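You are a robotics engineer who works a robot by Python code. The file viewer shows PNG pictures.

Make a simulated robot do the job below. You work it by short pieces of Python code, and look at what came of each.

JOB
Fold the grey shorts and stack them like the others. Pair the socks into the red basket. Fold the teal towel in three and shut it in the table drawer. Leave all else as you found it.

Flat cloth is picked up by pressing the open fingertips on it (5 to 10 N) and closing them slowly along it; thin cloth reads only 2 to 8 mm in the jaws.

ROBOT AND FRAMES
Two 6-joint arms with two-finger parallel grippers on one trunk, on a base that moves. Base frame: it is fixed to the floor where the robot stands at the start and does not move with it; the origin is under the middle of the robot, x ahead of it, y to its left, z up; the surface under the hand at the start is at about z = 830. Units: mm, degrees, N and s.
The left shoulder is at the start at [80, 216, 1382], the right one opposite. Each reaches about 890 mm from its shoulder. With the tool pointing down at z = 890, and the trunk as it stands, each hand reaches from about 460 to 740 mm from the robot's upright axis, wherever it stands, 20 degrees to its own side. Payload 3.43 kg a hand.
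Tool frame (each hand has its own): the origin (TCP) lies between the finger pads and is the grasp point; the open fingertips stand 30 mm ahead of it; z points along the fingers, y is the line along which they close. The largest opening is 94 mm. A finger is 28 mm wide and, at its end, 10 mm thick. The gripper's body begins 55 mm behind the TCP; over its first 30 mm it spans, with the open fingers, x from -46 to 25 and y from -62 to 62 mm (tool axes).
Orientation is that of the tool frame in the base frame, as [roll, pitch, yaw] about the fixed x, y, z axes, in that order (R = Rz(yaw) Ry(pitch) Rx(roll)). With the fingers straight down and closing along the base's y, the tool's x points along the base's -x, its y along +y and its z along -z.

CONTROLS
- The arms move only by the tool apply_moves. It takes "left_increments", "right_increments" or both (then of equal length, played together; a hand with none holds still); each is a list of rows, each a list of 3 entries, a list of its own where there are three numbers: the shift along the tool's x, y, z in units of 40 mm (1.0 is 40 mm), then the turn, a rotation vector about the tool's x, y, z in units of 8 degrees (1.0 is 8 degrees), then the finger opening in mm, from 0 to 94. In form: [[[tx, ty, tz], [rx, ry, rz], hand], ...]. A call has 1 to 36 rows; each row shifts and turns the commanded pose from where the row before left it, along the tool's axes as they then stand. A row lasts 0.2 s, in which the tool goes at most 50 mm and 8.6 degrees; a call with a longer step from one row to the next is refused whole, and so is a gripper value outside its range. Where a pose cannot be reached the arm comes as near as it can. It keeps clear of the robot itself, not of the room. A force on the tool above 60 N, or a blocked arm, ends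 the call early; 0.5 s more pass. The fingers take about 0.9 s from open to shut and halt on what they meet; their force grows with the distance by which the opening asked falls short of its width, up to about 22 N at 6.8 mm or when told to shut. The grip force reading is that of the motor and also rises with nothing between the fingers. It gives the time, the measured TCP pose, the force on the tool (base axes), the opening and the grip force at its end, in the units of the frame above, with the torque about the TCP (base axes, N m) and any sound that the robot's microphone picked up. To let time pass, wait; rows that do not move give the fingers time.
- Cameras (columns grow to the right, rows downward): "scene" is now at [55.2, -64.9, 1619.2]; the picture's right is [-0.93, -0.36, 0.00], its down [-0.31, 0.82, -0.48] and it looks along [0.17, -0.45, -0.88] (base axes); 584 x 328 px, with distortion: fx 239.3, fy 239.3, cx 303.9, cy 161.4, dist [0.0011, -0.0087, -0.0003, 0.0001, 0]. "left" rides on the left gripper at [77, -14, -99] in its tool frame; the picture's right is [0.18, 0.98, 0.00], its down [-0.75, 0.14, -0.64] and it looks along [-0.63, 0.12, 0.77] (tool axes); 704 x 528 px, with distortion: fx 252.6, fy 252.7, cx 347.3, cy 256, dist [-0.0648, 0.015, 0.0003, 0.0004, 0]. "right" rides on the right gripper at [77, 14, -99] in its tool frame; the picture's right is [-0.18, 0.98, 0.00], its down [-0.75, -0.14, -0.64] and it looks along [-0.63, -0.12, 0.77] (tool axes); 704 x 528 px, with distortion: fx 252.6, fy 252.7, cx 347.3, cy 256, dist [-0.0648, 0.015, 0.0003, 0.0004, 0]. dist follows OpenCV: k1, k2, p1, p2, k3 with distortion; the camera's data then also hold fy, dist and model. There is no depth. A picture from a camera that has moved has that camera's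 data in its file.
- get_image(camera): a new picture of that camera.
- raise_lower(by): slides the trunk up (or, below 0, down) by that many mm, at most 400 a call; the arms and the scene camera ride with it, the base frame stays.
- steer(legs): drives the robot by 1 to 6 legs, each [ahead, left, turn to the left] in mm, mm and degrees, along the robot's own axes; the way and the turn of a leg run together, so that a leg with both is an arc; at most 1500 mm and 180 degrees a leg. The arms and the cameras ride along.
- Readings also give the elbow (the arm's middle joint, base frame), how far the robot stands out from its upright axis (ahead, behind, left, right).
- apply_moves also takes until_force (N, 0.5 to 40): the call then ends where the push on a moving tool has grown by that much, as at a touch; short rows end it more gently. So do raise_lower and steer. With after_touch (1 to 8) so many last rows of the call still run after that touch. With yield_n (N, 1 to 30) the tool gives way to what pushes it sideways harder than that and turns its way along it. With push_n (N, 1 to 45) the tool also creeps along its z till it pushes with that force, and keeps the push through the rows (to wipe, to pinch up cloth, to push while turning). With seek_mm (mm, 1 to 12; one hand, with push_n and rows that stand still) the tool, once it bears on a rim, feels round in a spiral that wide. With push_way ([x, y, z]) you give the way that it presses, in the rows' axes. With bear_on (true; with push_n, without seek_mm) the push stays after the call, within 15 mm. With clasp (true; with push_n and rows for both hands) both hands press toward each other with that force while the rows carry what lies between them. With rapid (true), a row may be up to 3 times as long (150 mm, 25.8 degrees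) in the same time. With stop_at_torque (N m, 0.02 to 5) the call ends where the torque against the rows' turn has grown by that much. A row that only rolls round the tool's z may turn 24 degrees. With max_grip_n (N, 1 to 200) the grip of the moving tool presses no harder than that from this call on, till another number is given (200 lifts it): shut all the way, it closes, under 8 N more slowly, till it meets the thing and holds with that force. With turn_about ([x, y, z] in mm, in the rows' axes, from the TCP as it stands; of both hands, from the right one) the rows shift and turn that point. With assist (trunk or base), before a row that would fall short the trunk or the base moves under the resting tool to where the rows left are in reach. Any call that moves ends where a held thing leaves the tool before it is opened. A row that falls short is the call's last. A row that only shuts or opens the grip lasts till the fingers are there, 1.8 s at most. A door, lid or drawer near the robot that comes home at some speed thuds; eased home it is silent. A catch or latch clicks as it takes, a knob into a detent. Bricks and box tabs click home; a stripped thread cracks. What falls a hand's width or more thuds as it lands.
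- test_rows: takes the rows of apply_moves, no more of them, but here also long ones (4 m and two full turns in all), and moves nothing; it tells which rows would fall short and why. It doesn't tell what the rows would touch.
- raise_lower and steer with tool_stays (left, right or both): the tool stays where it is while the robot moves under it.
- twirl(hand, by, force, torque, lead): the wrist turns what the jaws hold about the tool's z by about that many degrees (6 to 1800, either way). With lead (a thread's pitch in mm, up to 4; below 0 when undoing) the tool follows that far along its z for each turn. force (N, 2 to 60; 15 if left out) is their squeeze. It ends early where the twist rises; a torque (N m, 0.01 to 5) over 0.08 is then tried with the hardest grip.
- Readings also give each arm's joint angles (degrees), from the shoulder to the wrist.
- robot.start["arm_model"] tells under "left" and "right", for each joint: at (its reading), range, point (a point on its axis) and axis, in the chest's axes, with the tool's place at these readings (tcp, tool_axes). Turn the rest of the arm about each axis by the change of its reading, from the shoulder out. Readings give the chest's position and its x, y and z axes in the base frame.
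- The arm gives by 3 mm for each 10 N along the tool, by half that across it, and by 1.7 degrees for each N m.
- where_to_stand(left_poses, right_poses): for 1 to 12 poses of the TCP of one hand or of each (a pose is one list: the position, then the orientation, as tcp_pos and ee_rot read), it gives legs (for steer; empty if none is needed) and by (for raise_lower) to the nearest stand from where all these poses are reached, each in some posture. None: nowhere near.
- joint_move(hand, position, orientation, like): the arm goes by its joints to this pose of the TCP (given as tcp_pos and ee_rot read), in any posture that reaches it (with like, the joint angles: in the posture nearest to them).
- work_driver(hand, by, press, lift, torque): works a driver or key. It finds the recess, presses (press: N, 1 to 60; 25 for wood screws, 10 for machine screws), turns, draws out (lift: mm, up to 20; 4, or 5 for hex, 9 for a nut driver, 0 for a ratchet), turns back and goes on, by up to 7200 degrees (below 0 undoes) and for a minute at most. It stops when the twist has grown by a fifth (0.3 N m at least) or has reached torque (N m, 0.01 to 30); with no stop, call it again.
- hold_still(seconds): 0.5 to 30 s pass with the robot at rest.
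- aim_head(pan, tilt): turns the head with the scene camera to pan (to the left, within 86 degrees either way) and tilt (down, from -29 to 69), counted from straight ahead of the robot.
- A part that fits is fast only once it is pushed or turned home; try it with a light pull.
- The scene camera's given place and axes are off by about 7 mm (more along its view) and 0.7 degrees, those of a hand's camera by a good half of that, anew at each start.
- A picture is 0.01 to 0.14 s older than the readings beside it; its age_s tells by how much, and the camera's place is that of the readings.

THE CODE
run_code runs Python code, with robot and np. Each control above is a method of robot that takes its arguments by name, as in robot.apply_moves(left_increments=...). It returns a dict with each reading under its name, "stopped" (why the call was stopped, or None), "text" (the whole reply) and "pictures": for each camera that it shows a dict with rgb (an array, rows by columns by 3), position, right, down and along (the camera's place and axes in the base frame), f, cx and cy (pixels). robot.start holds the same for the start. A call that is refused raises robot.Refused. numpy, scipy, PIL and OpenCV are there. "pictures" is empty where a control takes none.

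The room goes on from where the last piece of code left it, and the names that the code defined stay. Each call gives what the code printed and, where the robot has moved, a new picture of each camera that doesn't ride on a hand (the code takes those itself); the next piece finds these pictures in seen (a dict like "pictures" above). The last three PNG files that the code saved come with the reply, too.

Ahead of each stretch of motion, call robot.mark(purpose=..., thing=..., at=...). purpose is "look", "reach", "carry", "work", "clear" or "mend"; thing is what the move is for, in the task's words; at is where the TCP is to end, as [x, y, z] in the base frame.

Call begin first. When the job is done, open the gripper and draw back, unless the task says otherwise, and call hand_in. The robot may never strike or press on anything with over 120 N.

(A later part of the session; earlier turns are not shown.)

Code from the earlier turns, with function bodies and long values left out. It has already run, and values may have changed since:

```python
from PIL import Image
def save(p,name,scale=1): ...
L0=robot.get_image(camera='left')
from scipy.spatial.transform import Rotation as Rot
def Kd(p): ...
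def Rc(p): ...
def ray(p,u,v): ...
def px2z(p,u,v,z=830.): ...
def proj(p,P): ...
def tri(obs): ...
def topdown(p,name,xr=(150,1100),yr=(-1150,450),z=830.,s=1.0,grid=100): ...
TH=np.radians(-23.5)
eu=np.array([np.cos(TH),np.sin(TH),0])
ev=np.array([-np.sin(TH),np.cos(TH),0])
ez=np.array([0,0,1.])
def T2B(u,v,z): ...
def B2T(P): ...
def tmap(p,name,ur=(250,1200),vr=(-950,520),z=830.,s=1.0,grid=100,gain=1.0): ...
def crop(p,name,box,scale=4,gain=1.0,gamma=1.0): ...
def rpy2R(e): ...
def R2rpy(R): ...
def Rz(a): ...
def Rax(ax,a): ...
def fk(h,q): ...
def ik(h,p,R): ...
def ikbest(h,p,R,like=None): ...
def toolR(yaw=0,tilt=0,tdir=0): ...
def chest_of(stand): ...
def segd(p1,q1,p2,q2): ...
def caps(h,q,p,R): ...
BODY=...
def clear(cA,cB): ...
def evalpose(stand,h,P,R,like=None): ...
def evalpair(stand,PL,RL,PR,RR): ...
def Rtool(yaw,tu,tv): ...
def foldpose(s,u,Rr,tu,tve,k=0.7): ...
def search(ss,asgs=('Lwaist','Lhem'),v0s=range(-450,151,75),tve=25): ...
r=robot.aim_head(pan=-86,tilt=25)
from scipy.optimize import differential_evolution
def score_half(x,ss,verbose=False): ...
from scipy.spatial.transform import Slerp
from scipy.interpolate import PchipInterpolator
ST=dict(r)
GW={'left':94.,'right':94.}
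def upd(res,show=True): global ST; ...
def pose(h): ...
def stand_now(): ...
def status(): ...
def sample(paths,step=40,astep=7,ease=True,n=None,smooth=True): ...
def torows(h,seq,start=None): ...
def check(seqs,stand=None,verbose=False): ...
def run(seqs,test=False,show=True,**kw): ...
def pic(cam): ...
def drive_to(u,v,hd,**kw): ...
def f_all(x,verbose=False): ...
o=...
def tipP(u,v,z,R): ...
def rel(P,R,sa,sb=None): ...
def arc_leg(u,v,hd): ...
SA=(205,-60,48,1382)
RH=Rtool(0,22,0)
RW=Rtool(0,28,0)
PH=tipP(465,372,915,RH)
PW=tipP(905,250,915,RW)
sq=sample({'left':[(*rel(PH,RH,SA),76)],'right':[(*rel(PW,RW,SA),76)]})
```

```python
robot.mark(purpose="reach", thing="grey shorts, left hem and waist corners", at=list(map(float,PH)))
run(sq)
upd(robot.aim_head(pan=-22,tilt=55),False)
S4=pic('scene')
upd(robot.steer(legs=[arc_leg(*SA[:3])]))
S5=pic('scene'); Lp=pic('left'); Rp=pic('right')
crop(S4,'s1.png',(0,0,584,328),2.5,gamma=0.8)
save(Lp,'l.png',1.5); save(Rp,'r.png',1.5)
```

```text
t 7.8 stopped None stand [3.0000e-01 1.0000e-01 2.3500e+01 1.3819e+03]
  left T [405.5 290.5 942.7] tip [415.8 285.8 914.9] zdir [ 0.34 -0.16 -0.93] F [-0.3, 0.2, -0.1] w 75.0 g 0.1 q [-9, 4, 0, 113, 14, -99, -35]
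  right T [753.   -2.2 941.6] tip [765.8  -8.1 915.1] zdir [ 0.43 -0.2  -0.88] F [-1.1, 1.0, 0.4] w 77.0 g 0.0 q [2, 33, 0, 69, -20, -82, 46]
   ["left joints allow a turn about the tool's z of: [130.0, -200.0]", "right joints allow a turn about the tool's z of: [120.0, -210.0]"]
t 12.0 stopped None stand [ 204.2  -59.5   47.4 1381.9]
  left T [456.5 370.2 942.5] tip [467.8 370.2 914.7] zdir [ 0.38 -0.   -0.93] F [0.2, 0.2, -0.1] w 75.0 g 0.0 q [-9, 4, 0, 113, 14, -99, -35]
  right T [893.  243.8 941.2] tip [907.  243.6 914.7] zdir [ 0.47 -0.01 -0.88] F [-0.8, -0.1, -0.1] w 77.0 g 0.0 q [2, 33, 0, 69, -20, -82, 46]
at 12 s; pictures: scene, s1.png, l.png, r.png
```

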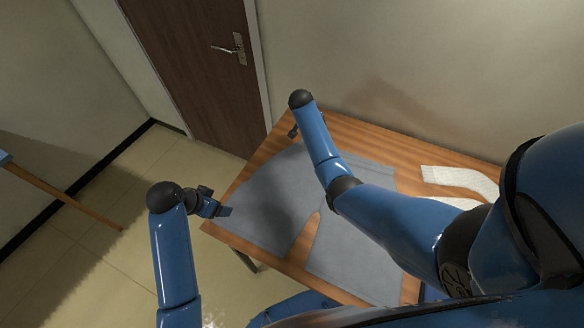

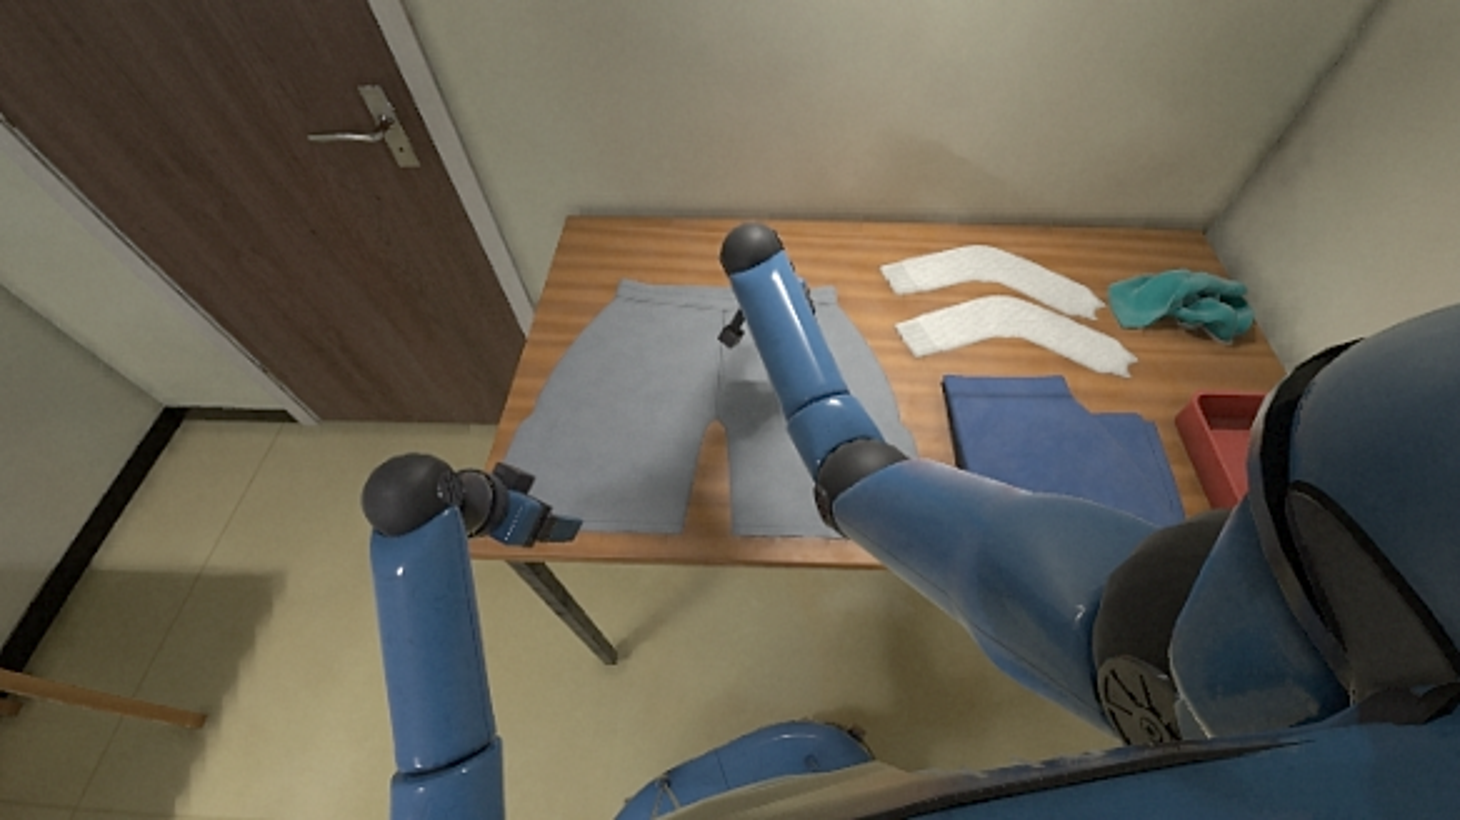

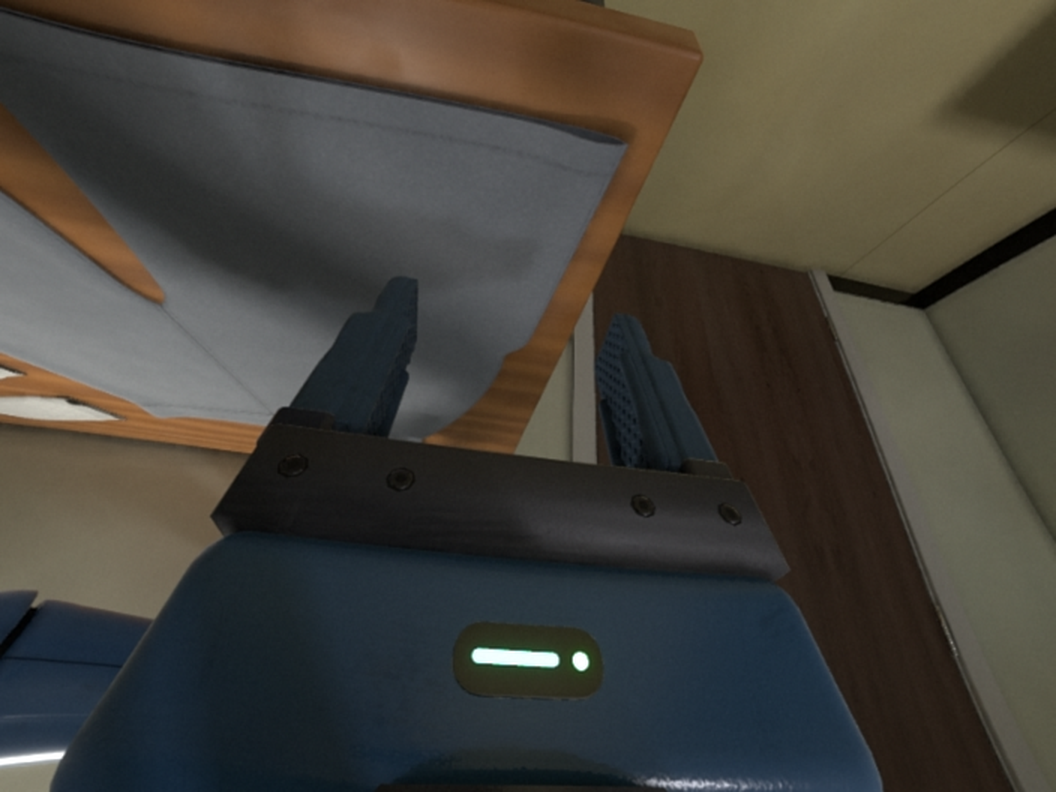

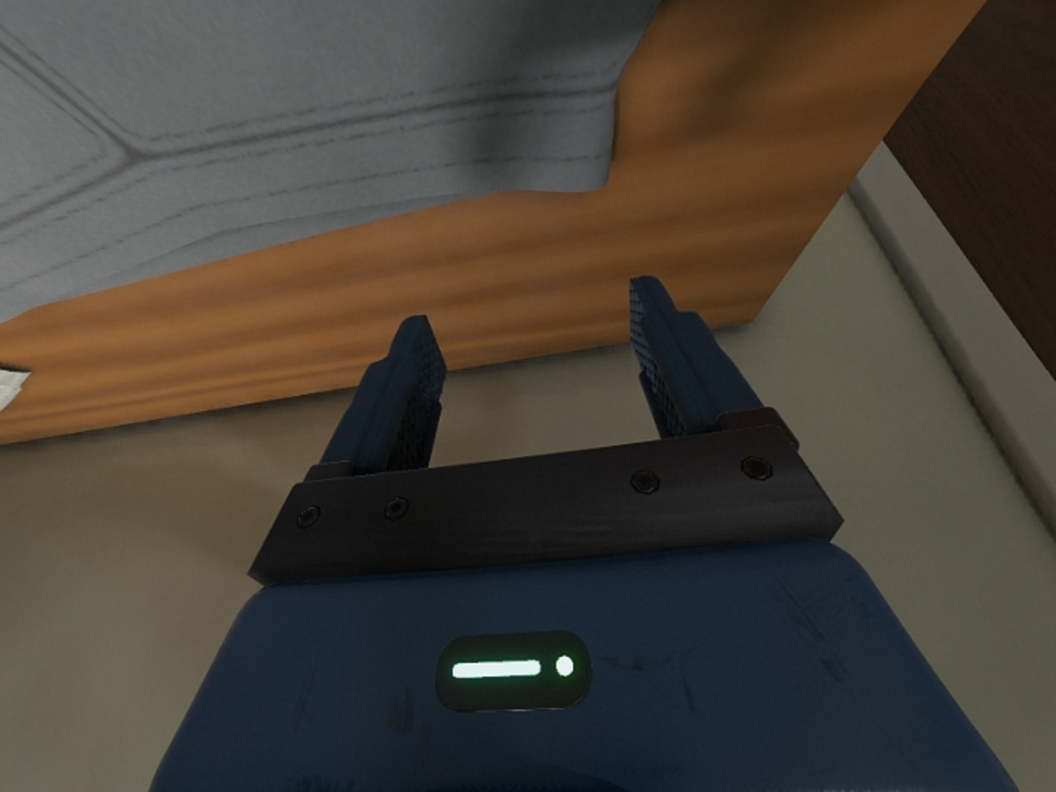

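```python
a=tmap(Lp,None,ur=(370,720),vr=(100,480),z=834,s=2,gain=1.5,grid=50); b=tmap(Rp,None,ur=(800,1150),vr=(80,460),z=834,s=2,gain=1.5,grid=50)
Image.fromarray(np.hstack([a,b])).save('t1.png')
tmap(S4,'t2.png')
def tri2(obs):
    X,e=tri(obs); return B2T(X).round(1),np.round(e,1)
k=1.5
print('table FL corner',tri2([(Lp,703/k,55/k),(L0['pictures']['left'],836/k,529/k)]))
print('crotch',tri2([(Lp,165/k,303/k),(S4,716/2.5-.3,421/2.5-.3),(S5,318,211)]))
print('hem corner',B2T(px2z(Lp,626/k,144/k,834)),B2T(px2z(Lp,626/k,144/k,830)))
print('waist corner',B2T(px2z(Rp,604/k,189/k,834)),B2T(px2z(Rp,604/k,189/k,830)))
```

```text
table FL corner (array([398.7, 424.3, 824.7]), array([0.2, 0.2]))
crotch (array([623.3,  96.8, 831.1]), array([4.5, 3.5, 1. ]))
hem corner [432.84483239 406.16912927 834.        ] [434.83740979 407.30727894 830.        ]
waist corner [922.66350678 290.26154587 834.        ] [926.29045375 291.04687928 830.        ]
at 12 s; pictures: t1.png, t2.png
```

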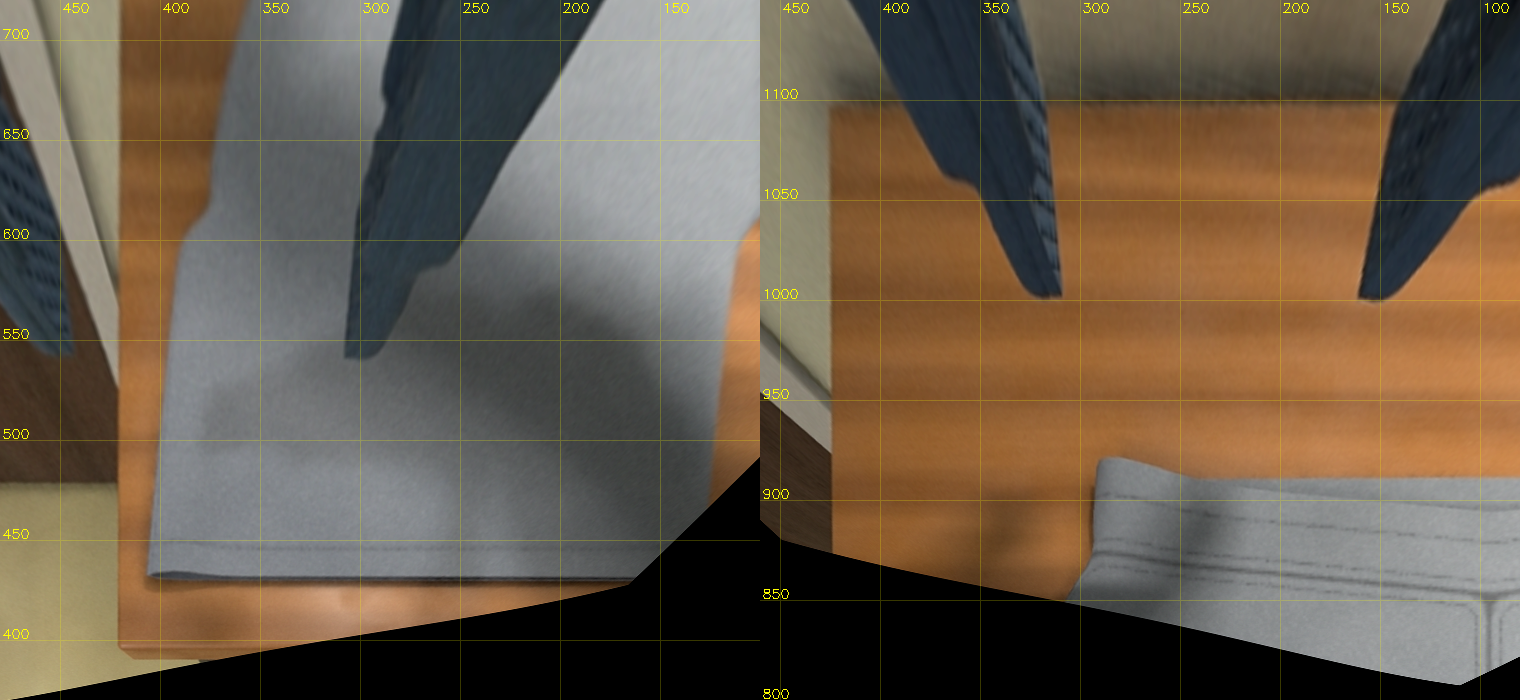

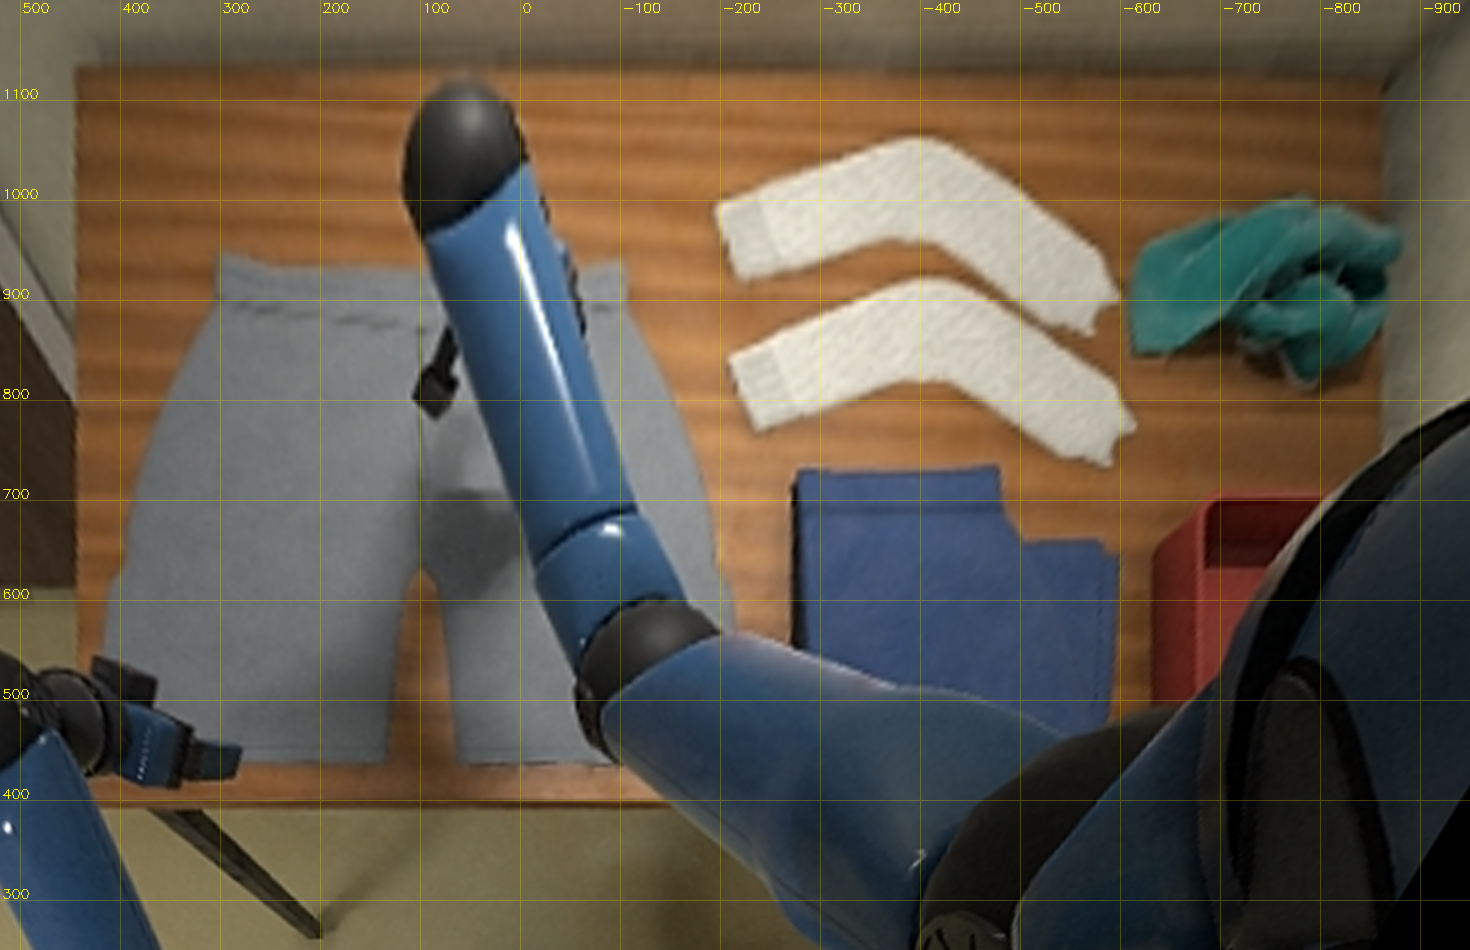

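```python
RH=Rtool(0,24,0); RW=Rtool(0,26,0)
PH=tipP(472,353,846,RH); PW=tipP(902,240,846,RW)
robot.mark(purpose="reach", thing="grey shorts, left hem and waist corners", at=list(map(float,PH)))
sq=sample({'left':[(PH,RH,76)],'right':[(PW,RW,76)]},step=25)
check(sq); run(sq)
def still(w,n): return [[[0,0,0],[0,0,0],float(w)] for _ in range(n)]
def downway(h): return list(map(float,pose(h)[1].T@np.array([0,0,-1.])))
print(downway('left'),downway('right'))
res=upd(robot.apply_moves(left_increments=still(76,6),right_increments=still(76,6),push_n=7,push_way=downway('left')))
Lp=pic('left'); Rp=pic('right'); save(Lp,'l.png',1.5); save(Rp,'r.png',1.5)
```

```text
rows 5 joint margin 18 clearance 50 max joint step 4
t 13.5 stopped None stand [ 203.2  -59.7   47.5 1381.9]
  left T [458.7 353.1 873.9] tip [470.9 353.1 846.5] zdir [ 0.4   0.   -0.91] F [-0.3, 2.2, 1.0] w 75.0 g 0.0 q [-11, -1, 0, 105, 14, -85, -36]
  right T [888.2 239.5 873.6] tip [901.4 239.6 846.7] zdir [ 0.44  0.   -0.9 ] F [-0.6, 0.2, 0.9] w 77.0 g 0.0 q [2, 32, 0, 58, -19, -72, 48]
   ["left joints allow a turn about the tool's z of: [130.0, -200.0]", "right joints allow a turn about the tool's z of: [120.0, -220.0]"]
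[0.4035452963523901, -0.0015969050619512037, 0.9149582742869126] [0.43993916985591514, -0.0015673530013339126, 0.8980262079867478]
t 15.0 stopped None stand [ 202.6  -60.    47.5 1382. ]
  left T [459.1 352.5 865.9] tip [471.3 352.5 838.5] zdir [ 0.41  0.   -0.91] F [-0.9, 0.3, 1.8] w 75.0 g 0.0 q [-11, -1, 0, 104, 14, -84, -36]
  right T [888.5 240.3 866.9] tip [901.7 240.4 840. ] zdir [ 0.44  0.   -0.9 ] F [0.1, 1.5, 5.1] w 75.9 g 0.1 q [2, 33, 0, 55, -19, -70, 49]
   ["left joints allow a turn about the tool's z of: [130.0, -200.0]", "right joints allow a turn about the tool's z of: [120.0, -220.0]"]
at 15 s; pictures: scene, l.png, r.png
```

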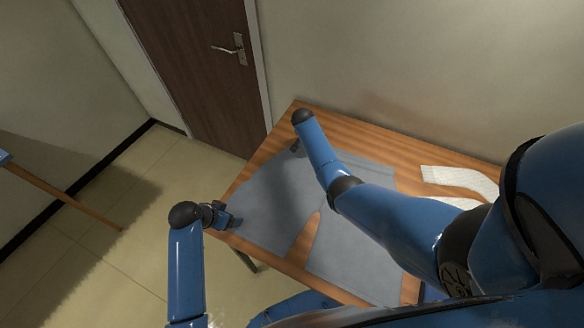

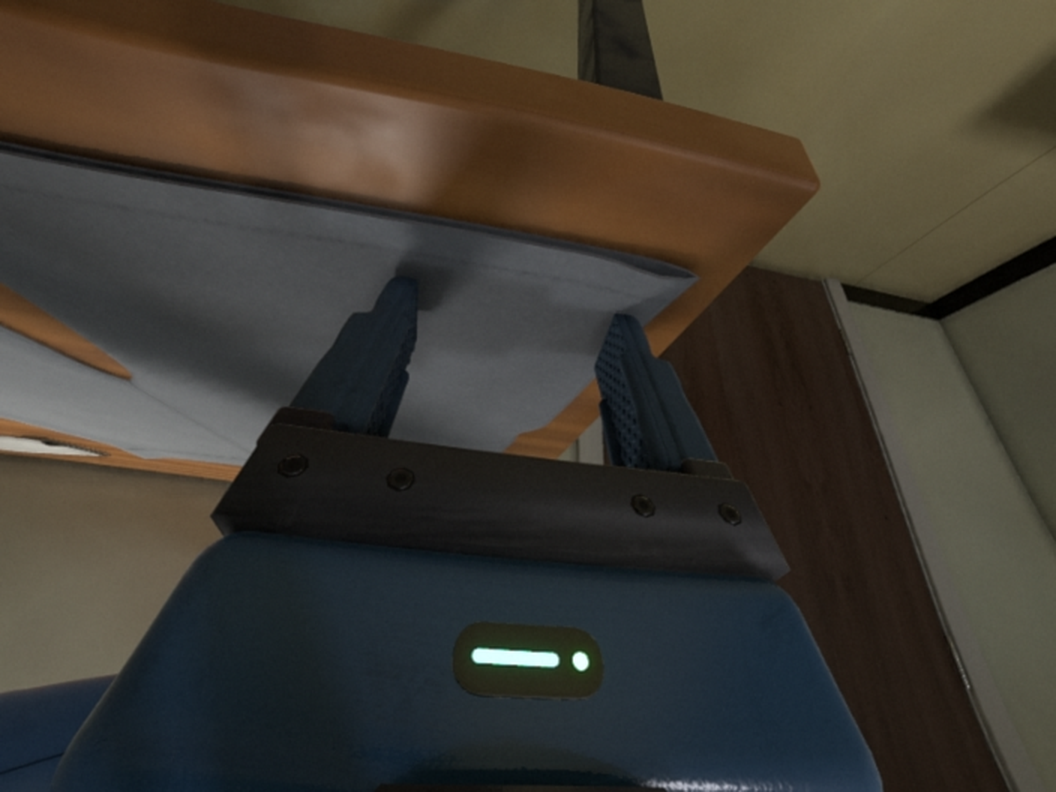

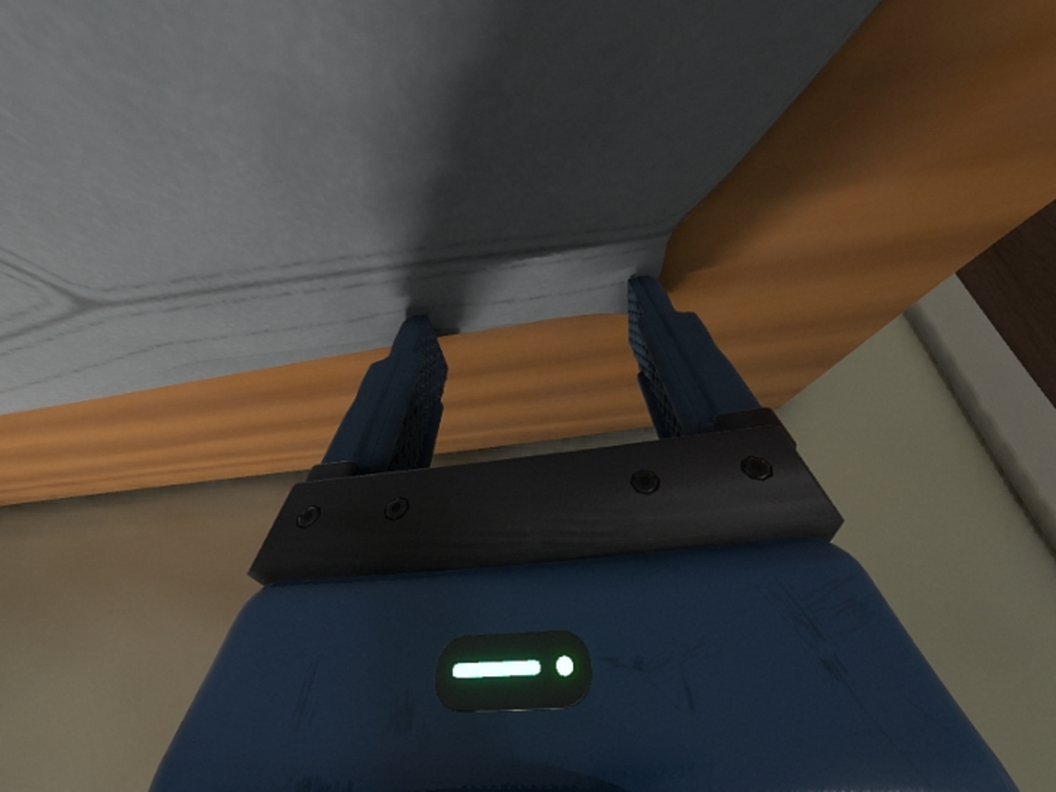

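```python
robot.mark(purpose="work", thing="grey shorts, pinch the left edge", at=list(map(float,pose('left')[0]-36*ev)))
def pinch_rows(w0,dy,n=12,pre=4,post=2):
    rows=still(w0,pre)
    for i in range(1,n+1): rows.append([[0,(dy/n/40) if i>1 else 0,0],[0,0,0],float(w0*(1-i/n))])
    rows.append([[0,dy/n/40,0],[0,0,0],0.]); return rows+still(0,post)
res=upd(robot.apply_moves(left_increments=pinch_rows(76,-33),right_increments=pinch_rows(76,-33),push_n=8,push_way=downway('left')))
GW.update(left=0,right=0)
Lp=pic('left'); Rp=pic('right'); save(Lp,'l.png',1.5); save(Rp,'r.png',1.5)
```

```text
t 19.4 stopped None stand [ 201.6  -59.7   47.5 1381.9]
  left T [459.1 320.4 865.5] tip [471.4 320.6 838.2] zdir [ 0.41  0.   -0.91] F [2.0, 2.8, 7.5] w 7.0 g 6.7 q [-15, -4, 0, 107, 12, -82, -31]
  right T [887.6 209.  866.9] tip [900.8 209.1 840. ] zdir [ 0.44  0.   -0.9 ] F [0.7, 5.2, 8.3] w 7.6 g 7.9 q [5, 28, 0, 63, -18, -72, 45]
   ["left joints allow a turn about the tool's z of: [140.0, -200.0]", "right joints allow a turn about the tool's z of: [120.0, -210.0]"]
at 19 s; pictures: scene, l.png, r.png
```

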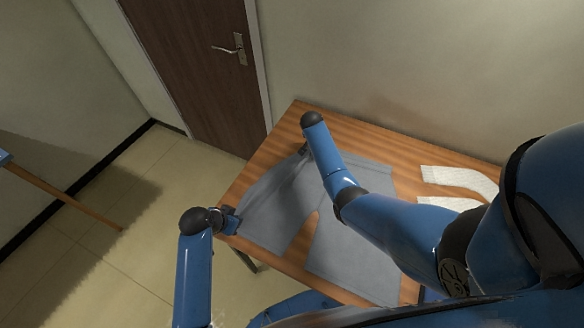

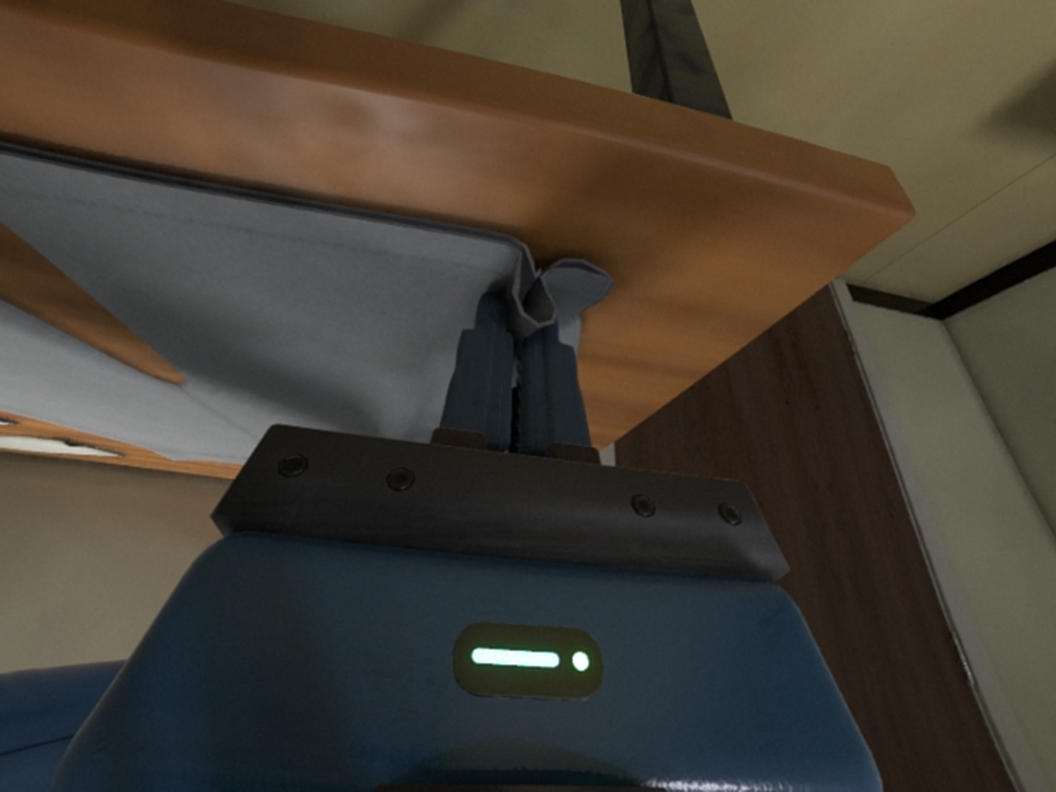

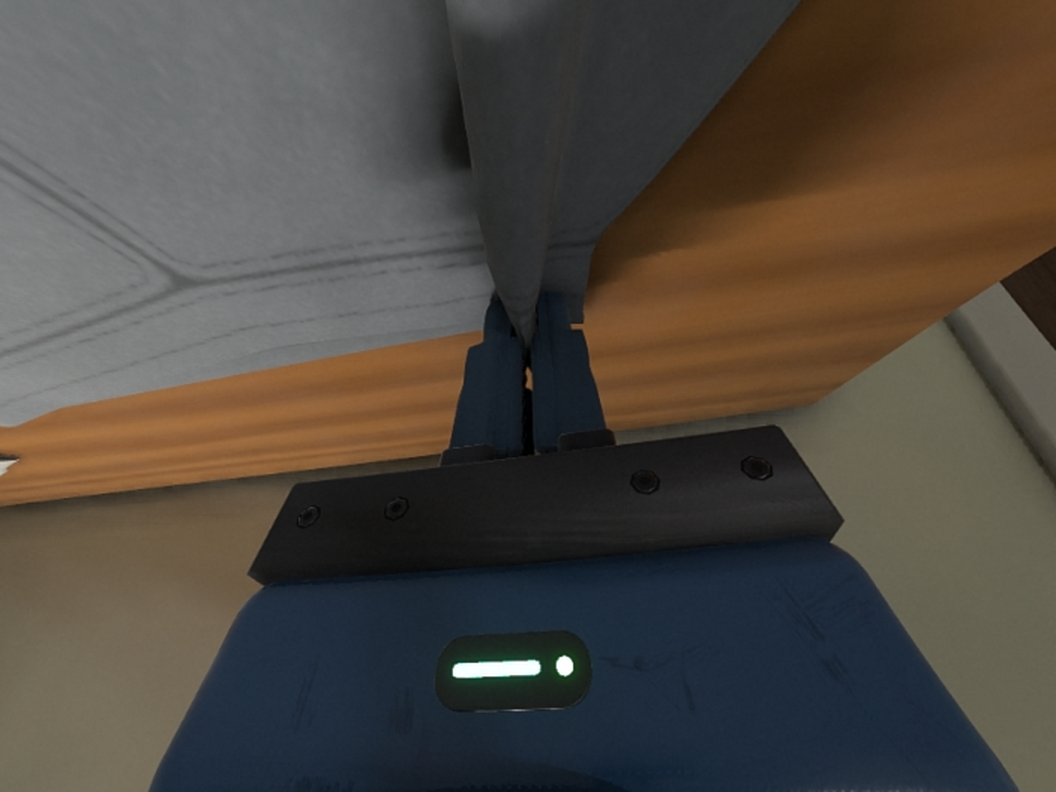

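```python
s0=stand_now()
def fp(vh,zh,vw,zw,tuh,tuw,tv):
    RH=Rtool(0,tuh,tv); RW=Rtool(0,tuw,tv)
    return tipP(472,vh,zh,RH),RH,tipP(900,vw,zw,RW),RW
for du in (0,-30):
 for dv in (-170,-200,-230,-260):
  for dh in (0,5):
    sB=(s0[0]+du,s0[1]+dv,s0[2]+dh,s0[3]); out=[]
    for a in (fp(-20,980,20,895,24,30,10),fp(-80,925,0,875,24,33,20),fp(-126,850,-15,850,24,33,25),fp(-200,870,-90,870,24,33,25)):
        m,cc,ql,qr=evalpair(sB,*a); out.append((round(m),round(cc)))
    print(du,dv,dh,out)
for a in (fp(270,940,195,885,24,28,0),fp(200,990,180,900,24,28,0),fp(180,990,180,900,28,30,0)):
    print(evalpair(s0,*a))
```

```text
0 -170 0 [(9, -6), (15, -34), (22, -48), (15, -82)]
0 -170 5 [(10, -9), (16, -37), (23, -56), (14, -90)]
0 -200 0 [(10, 5), (17, -24), (25, -33), (17, -69)]
0 -200 5 [(10, 2), (18, -27), (26, -40), (17, -77)]
0 -230 0 [(11, 15), (19, -13), (27, -18), (18, -55)]
0 -230 5 [(11, 13), (20, -16), (29, -24), (20, -63)]
0 -260 0 [(11, 24), (22, -3), (30, -6), (20, -41)]
0 -260 5 [(12, 23), (22, -5), (31, -9), (22, -48)]
-30 -170 0 [(10, 0), (16, -25), (24, -39), (18, -71)]
-30 -170 5 [(10, -3), (18, -29), (25, -47), (17, -80)]
-30 -200 0 [(10, 10), (18, -16), (26, -25), (19, -59)]
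-30 -200 5 [(11, 7), (19, -20), (28, -33), (20, -67)]
-30 -230 0 [(11, 20), (20, -7), (28, -11), (20, -46)]
-30 -230 5 [(12, 17), (21, -10), (30, -18), (22, -54)]
-30 -260 0 [(12, 29), (22, 3), (31, -1), (22, -32)]
-30 -260 5 [(12, 27), (23, 0), (32, -5), (24, -40)]
(np.float64(15.346319371844942), np.float64(40.43969574870542), array([-23.36414607,  -3.12525974,   0.        , 125.03453047,
         9.69749123, -99.65368063, -20.58266089]), array([  5.12472621,  25.31720978,   0.        ,  75.29469442,
       -18.74394004, -79.71748091,  42.28073733]))
(np.float64(6.437978807103661), np.float64(23.632303247586435), array([ -36.31488992,   -1.9018572 ,    0.        ,  134.12082809,
          4.75755931, -108.56202119,   -8.68579722]), array([  6.40178856,  23.85822213,   0.        ,  80.30185409,
       -18.11303119, -82.68959948,  39.94839373]))
(np.float64(10.765527069874594), np.float64(14.884617072470945), array([ -39.91225587,   -5.40020904,    0.        ,  136.23447293,
          3.62915343, -103.0152153 ,   -5.85504802]), array([  5.85315552,  22.8663845 ,   0.        ,  81.13114782,
       -19.63232341, -81.18296985,  40.69352299]))
at 19 s; pictures: none, as the robot has not moved
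```

```python
a1=fp(303,905,203,868,24,27,0); a2=fp(250,985,177,905,24,28,0)
robot.mark(purpose="work", thing="grey shorts, fold the left half over", at=list(map(float,a2[0])))
sq=sample({'left':[(a1[0],a1[1],0),(a2[0],a2[1],0)],'right':[(a1[2],a1[3],0),(a2[2],a2[3],0)]},step=22)
check(sq); run(sq)
Lp=pic('left'); Rp=pic('right'); Sp=pic('scene')
def both(name='h.png',g=0.8):
    a=np.hstack([np.asarray(Lp['rgb']),np.asarray(Rp['rgb'])]).astype(float)
    Image.fromarray((255*(a/255)**g).astype(np.uint8)).save(name)
both(); crop(Sp,'s1.png',(150,70,450,300),4,gamma=0.8)
```

```text
rows 10 joint margin 7 clearance 38 max joint step 3
t 21.9 stopped None stand [ 203.5  -59.5   47.5 1381.9]
  left T [ 460.   249.4 1008.7] tip [472.2 249.3 981.3] zdir [ 0.41 -0.   -0.91] F [1.2, 0.5, -1.4] w 6.7 g 5.6 q [-27, -1, 0, 131, 9, -108, -17]
  right T [886.7 174.3 926.8] tip [900.7 174.3 900.2] zdir [ 0.46 -0.   -0.89] F [-1.4, 2.2, -0.1] w 7.0 g 7.4 q [7, 23, 0, 82, -18, -83, 39]
   ["left joints allow a turn about the tool's z of: [150.0, -180.0]", "right joints allow a turn about the tool's z of: [130.0, -210.0]"]
at 22 s; pictures: scene, h.png, s1.png
```

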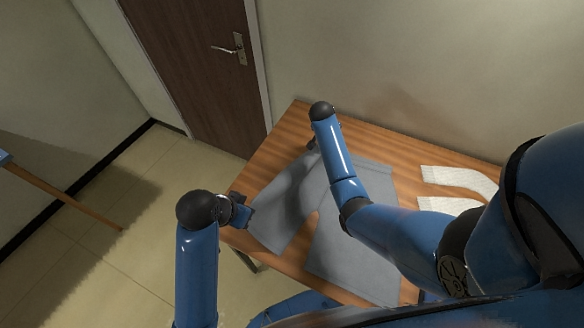

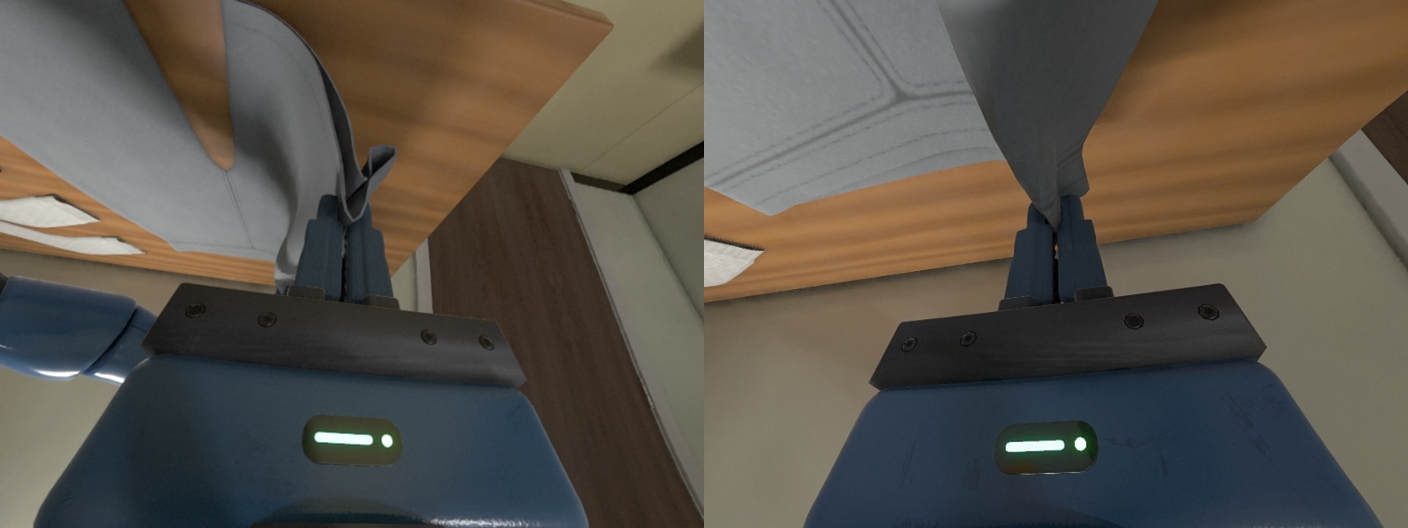

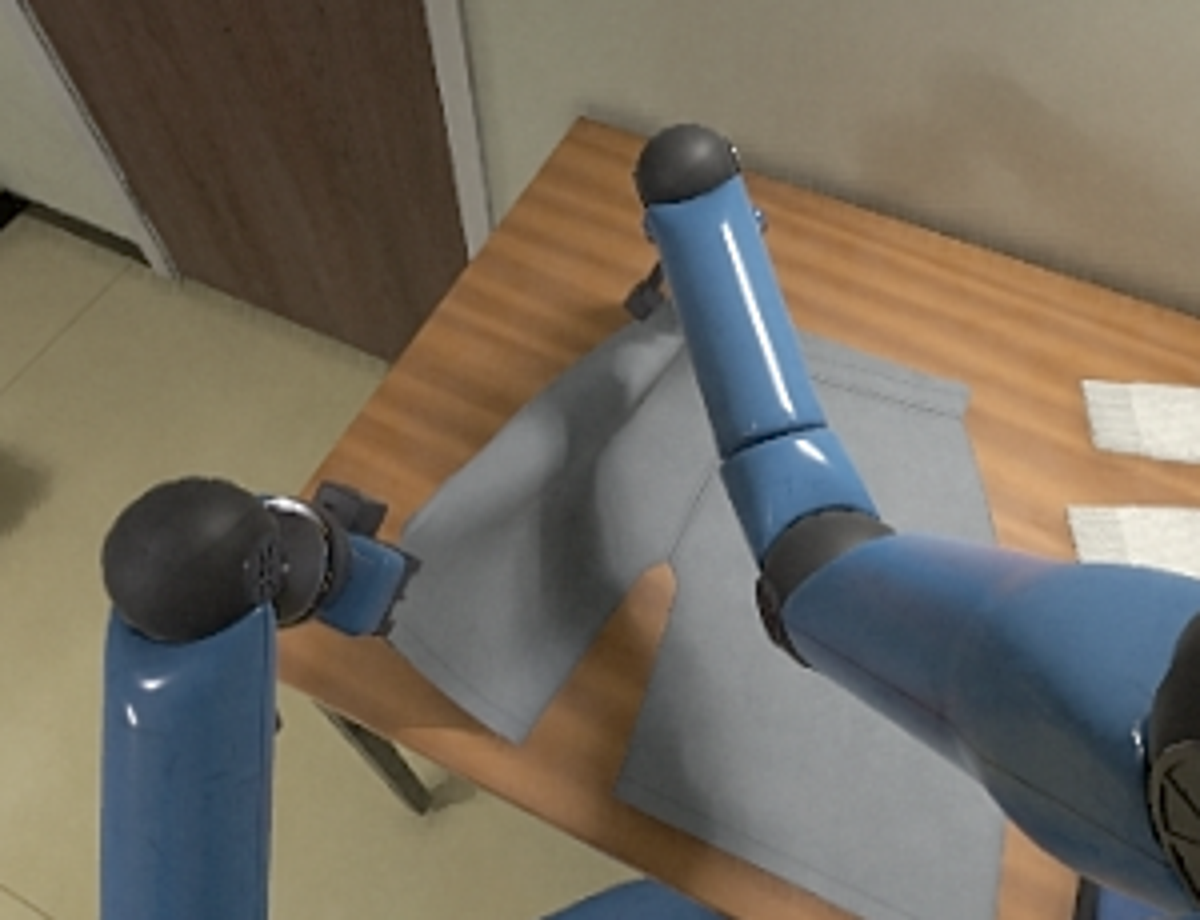

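```python
s0=stand_now()
def fp2(vh,zh,vw,zw,tuh,tvh,tuw,tvw,uh=474,uw=898):
    RH=Rtool(0,tuh,tvh); RW=Rtool(0,tuw,tvw)
    return tipP(uh,vh,zh,RH),RH,tipP(uw,vw,zw,RW),RW
for vh in (150,120):
  for tuh,tvh in ((28,0),(35,0),(35,-15),(42,-15),(42,0)):
    a=fp2(vh,1043,100,942,tuh,tvh,33,22); out=[]
    for f in (0,0.33,0.66,1):
        m,cc,ql,qr=evalpair((s0[0]-35*f,s0[1]-300*f,s0[2],s0[3]),*a); out.append((round(m),round(cc)))
    print(vh,tuh,tvh,out)
for hd in (47.5,42):
  sB=(s0[0]-35,s0[1]-300,hd,s0[3])
  for tvh in (0,15,25):
    print(hd,tvh,[tuple(round(x) for x in evalpair(sB,*a)[:2]) for a in (fp2(-20,1000,35,915,30,tvh/2,33,25),fp2(-126,850,-15,850,24,tvh,30,25),fp2(-215,860,-100,860,24,tvh,30,25))])
```

```text
150 28 0 [(0, 6), (0, 44), (1, 80), (4, 129)]
150 35 0 [(3, 1), (8, 37), (8, 71), (10, 119)]
150 35 -15 [(4, 19), (6, 52), (4, 89), (5, 143)]
150 42 -15 [(3, 14), (10, 43), (12, 78), (11, 131)]
150 42 0 [(1, -1), (6, 31), (16, 62), (16, 109)]
120 28 0 [(0, -6), (0, 33), (1, 68), (3, 114)]
120 35 0 [(3, -11), (6, 27), (9, 60), (9, 104)]
120 35 -15 [(3, 8), (8, 43), (5, 76), (5, 127)]
120 42 -15 [(2, 4), (8, 35), (13, 66), (11, 115)]
120 42 0 [(1, -13), (5, 23), (14, 53), (16, 94)]
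47.5 0 [(12, 48), (34, 29), (32, 5)]
47.5 15 [(15, 41), (34, 17), (28, -9)]
47.5 25 [(17, 36), (34, 10), (26, -19)]
42 0 [(11, 48), (33, 31), (32, 8)]
42 15 [(14, 41), (34, 20), (27, -6)]
42 25 [(13, 36), (33, 14), (24, -12)]
at 22 s; pictures: none, as the robot has not moved
```

```python
a1=fp2(210,1018,145,925,30,-8,30,10); a2=fp2(160,1040,105,940,35,-15,33,22)
robot.mark(purpose="work", thing="grey shorts, fold the left half over", at=list(map(float,a2[0])))
sq=sample({'left':[(a1[0],a1[1],0),(a2[0],a2[1],0)],'right':[(a1[2],a1[3],0),(a2[2],a2[3],0)]},step=22,astep=5)
check(sq); run(sq,test=True)
```

```text
rows 7 joint margin 5 clearance 22 max joint step 5
every row is in reach
at 22 s; pictures: scene
```

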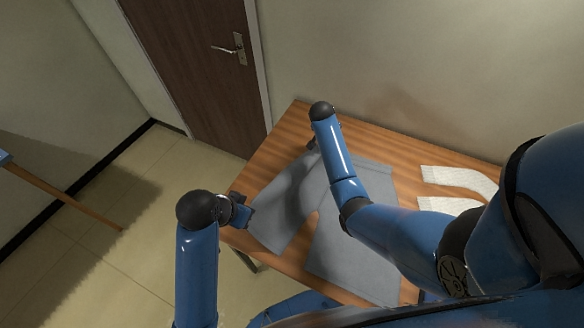

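```python
run(sq)
upd(robot.steer(legs=[arc_leg(168,-372,46)],tool_stays='both'))
Lp=pic('left'); Rp=pic('right'); Sp=pic('scene')
both(); crop(Sp,'s1.png',(100,40,400,270),4,gamma=0.8)
```

```text
t 23.9 stopped None stand [ 203.2  -59.5   47.5 1381.9]
  left T [ 456.6  166.  1063.8] tip [ 473.7  159.5 1040. ] zdir [ 0.57 -0.22 -0.79] F [1.2, -0.1, 0.2] w 6.7 g 6.0 q [-32, -5, 0, 142, 22, -104, 1]
  right T [880.9  95.4 964.6] tip [897.3 104.8 941.3] zdir [ 0.55  0.31 -0.78] F [-0.7, 2.6, 0.0] w 7.0 g 5.9 q [21, 8, 0, 106, 2, -75, 34]
   ["left joints allow a turn about the tool's z of: [170.0, -170.0]", "right joints allow a turn about the tool's z of: [130.0, -200.0]"]
t 31.2 stopped None stand [ 166.1 -374.9   46.2 1381.9]
  left T [ 452.8  164.6 1063.9] tip [ 470.   158.4 1040.1] zdir [ 0.57 -0.21 -0.79] F [0.6, 0.8, 0.9] w 6.7 g 5.9 q [8, 25, 0, 102, 38, -110, -30]
  right T [877.   96.2 963.6] tip [893.4 105.6 940.3] zdir [ 0.55  0.31 -0.78] F [-2.6, 0.5, 0.0] w 7.0 g 6.9 q [-6, 58, 0, 20, -20, -44, 69]
at 32 s; pictures: scene, h.png, s1.png
```

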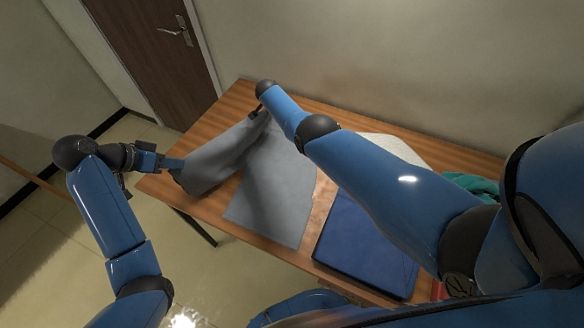

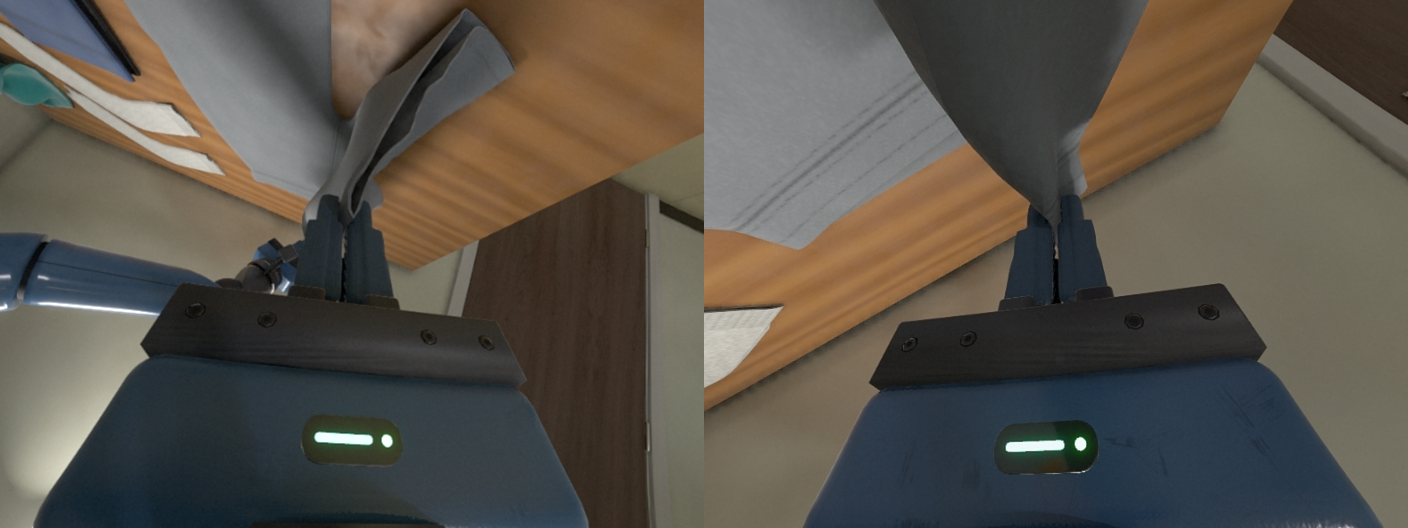

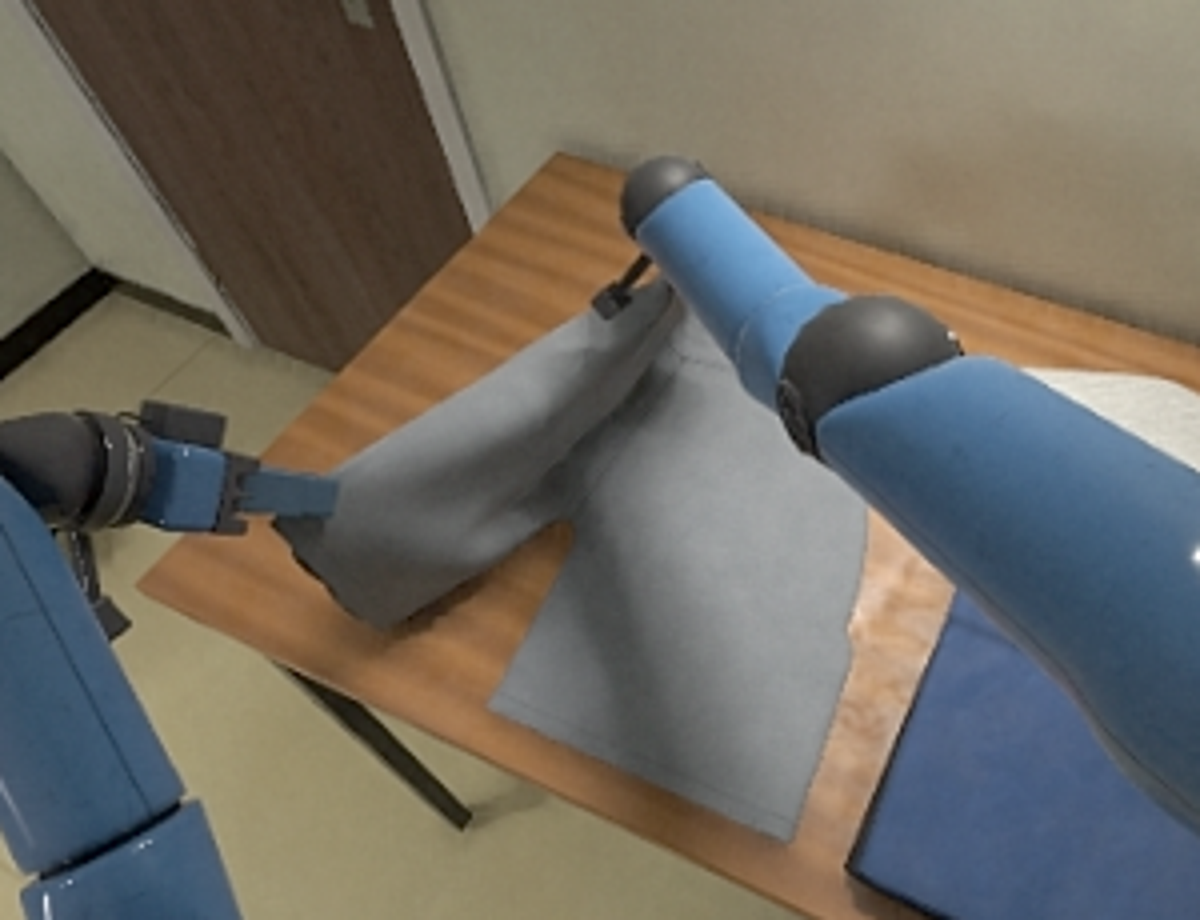

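```python
pts=[fp2(75,1035,70,938,32,-8,33,24,470,896),fp2(0,995,35,918,28,0,32,25,468,898),fp2(-70,935,5,888,25,8,30,27,468,900),fp2(-122,862,-14,858,22,15,28,30,470,901)]
robot.mark(purpose="work", thing="grey shorts, fold the left half over", at=list(map(float,pts[-1][0])))
sq=sample({'left':[(a[0],a[1],0) for a in pts],'right':[(a[2],a[3],0) for a in pts]},step=24,astep=5)
w=check(sq); 
if w[0]>0 and w[1]>5: run(sq)
Lp=pic('left'); Rp=pic('right'); Sp=pic('scene')
both(); crop(Sp,'s1.png',(130,60,400,280),4,gamma=0.8)
```

```text
rows 17 joint margin 4 clearance 21 max joint step 7
t 35.8 stopped None stand [ 165.9 -374.4   46.2 1381.9]
  left T [ 458.2 -129.1  888.3] tip [ 469.4 -121.9  861.4] zdir [ 0.37  0.24 -0.9 ] F [0.8, 1.3, 0.1] w 6.7 g 5.8 q [-48, -6, 0, 112, -15, -84, -2]
  right T [886.6 -27.2 881.2] tip [900.7 -14.  858.3] zdir [ 0.47  0.44 -0.76] F [-1.2, 0.2, 0.0] w 7.0 g 6.0 q [6, 32, 0, 54, 3, -46, 47]
   ["left joints allow a turn about the tool's z of: [170.0, -170.0]", "right joints allow a turn about the tool's z of: [120.0, -220.0]"]
at 36 s; pictures: scene, h.png, s1.png
```

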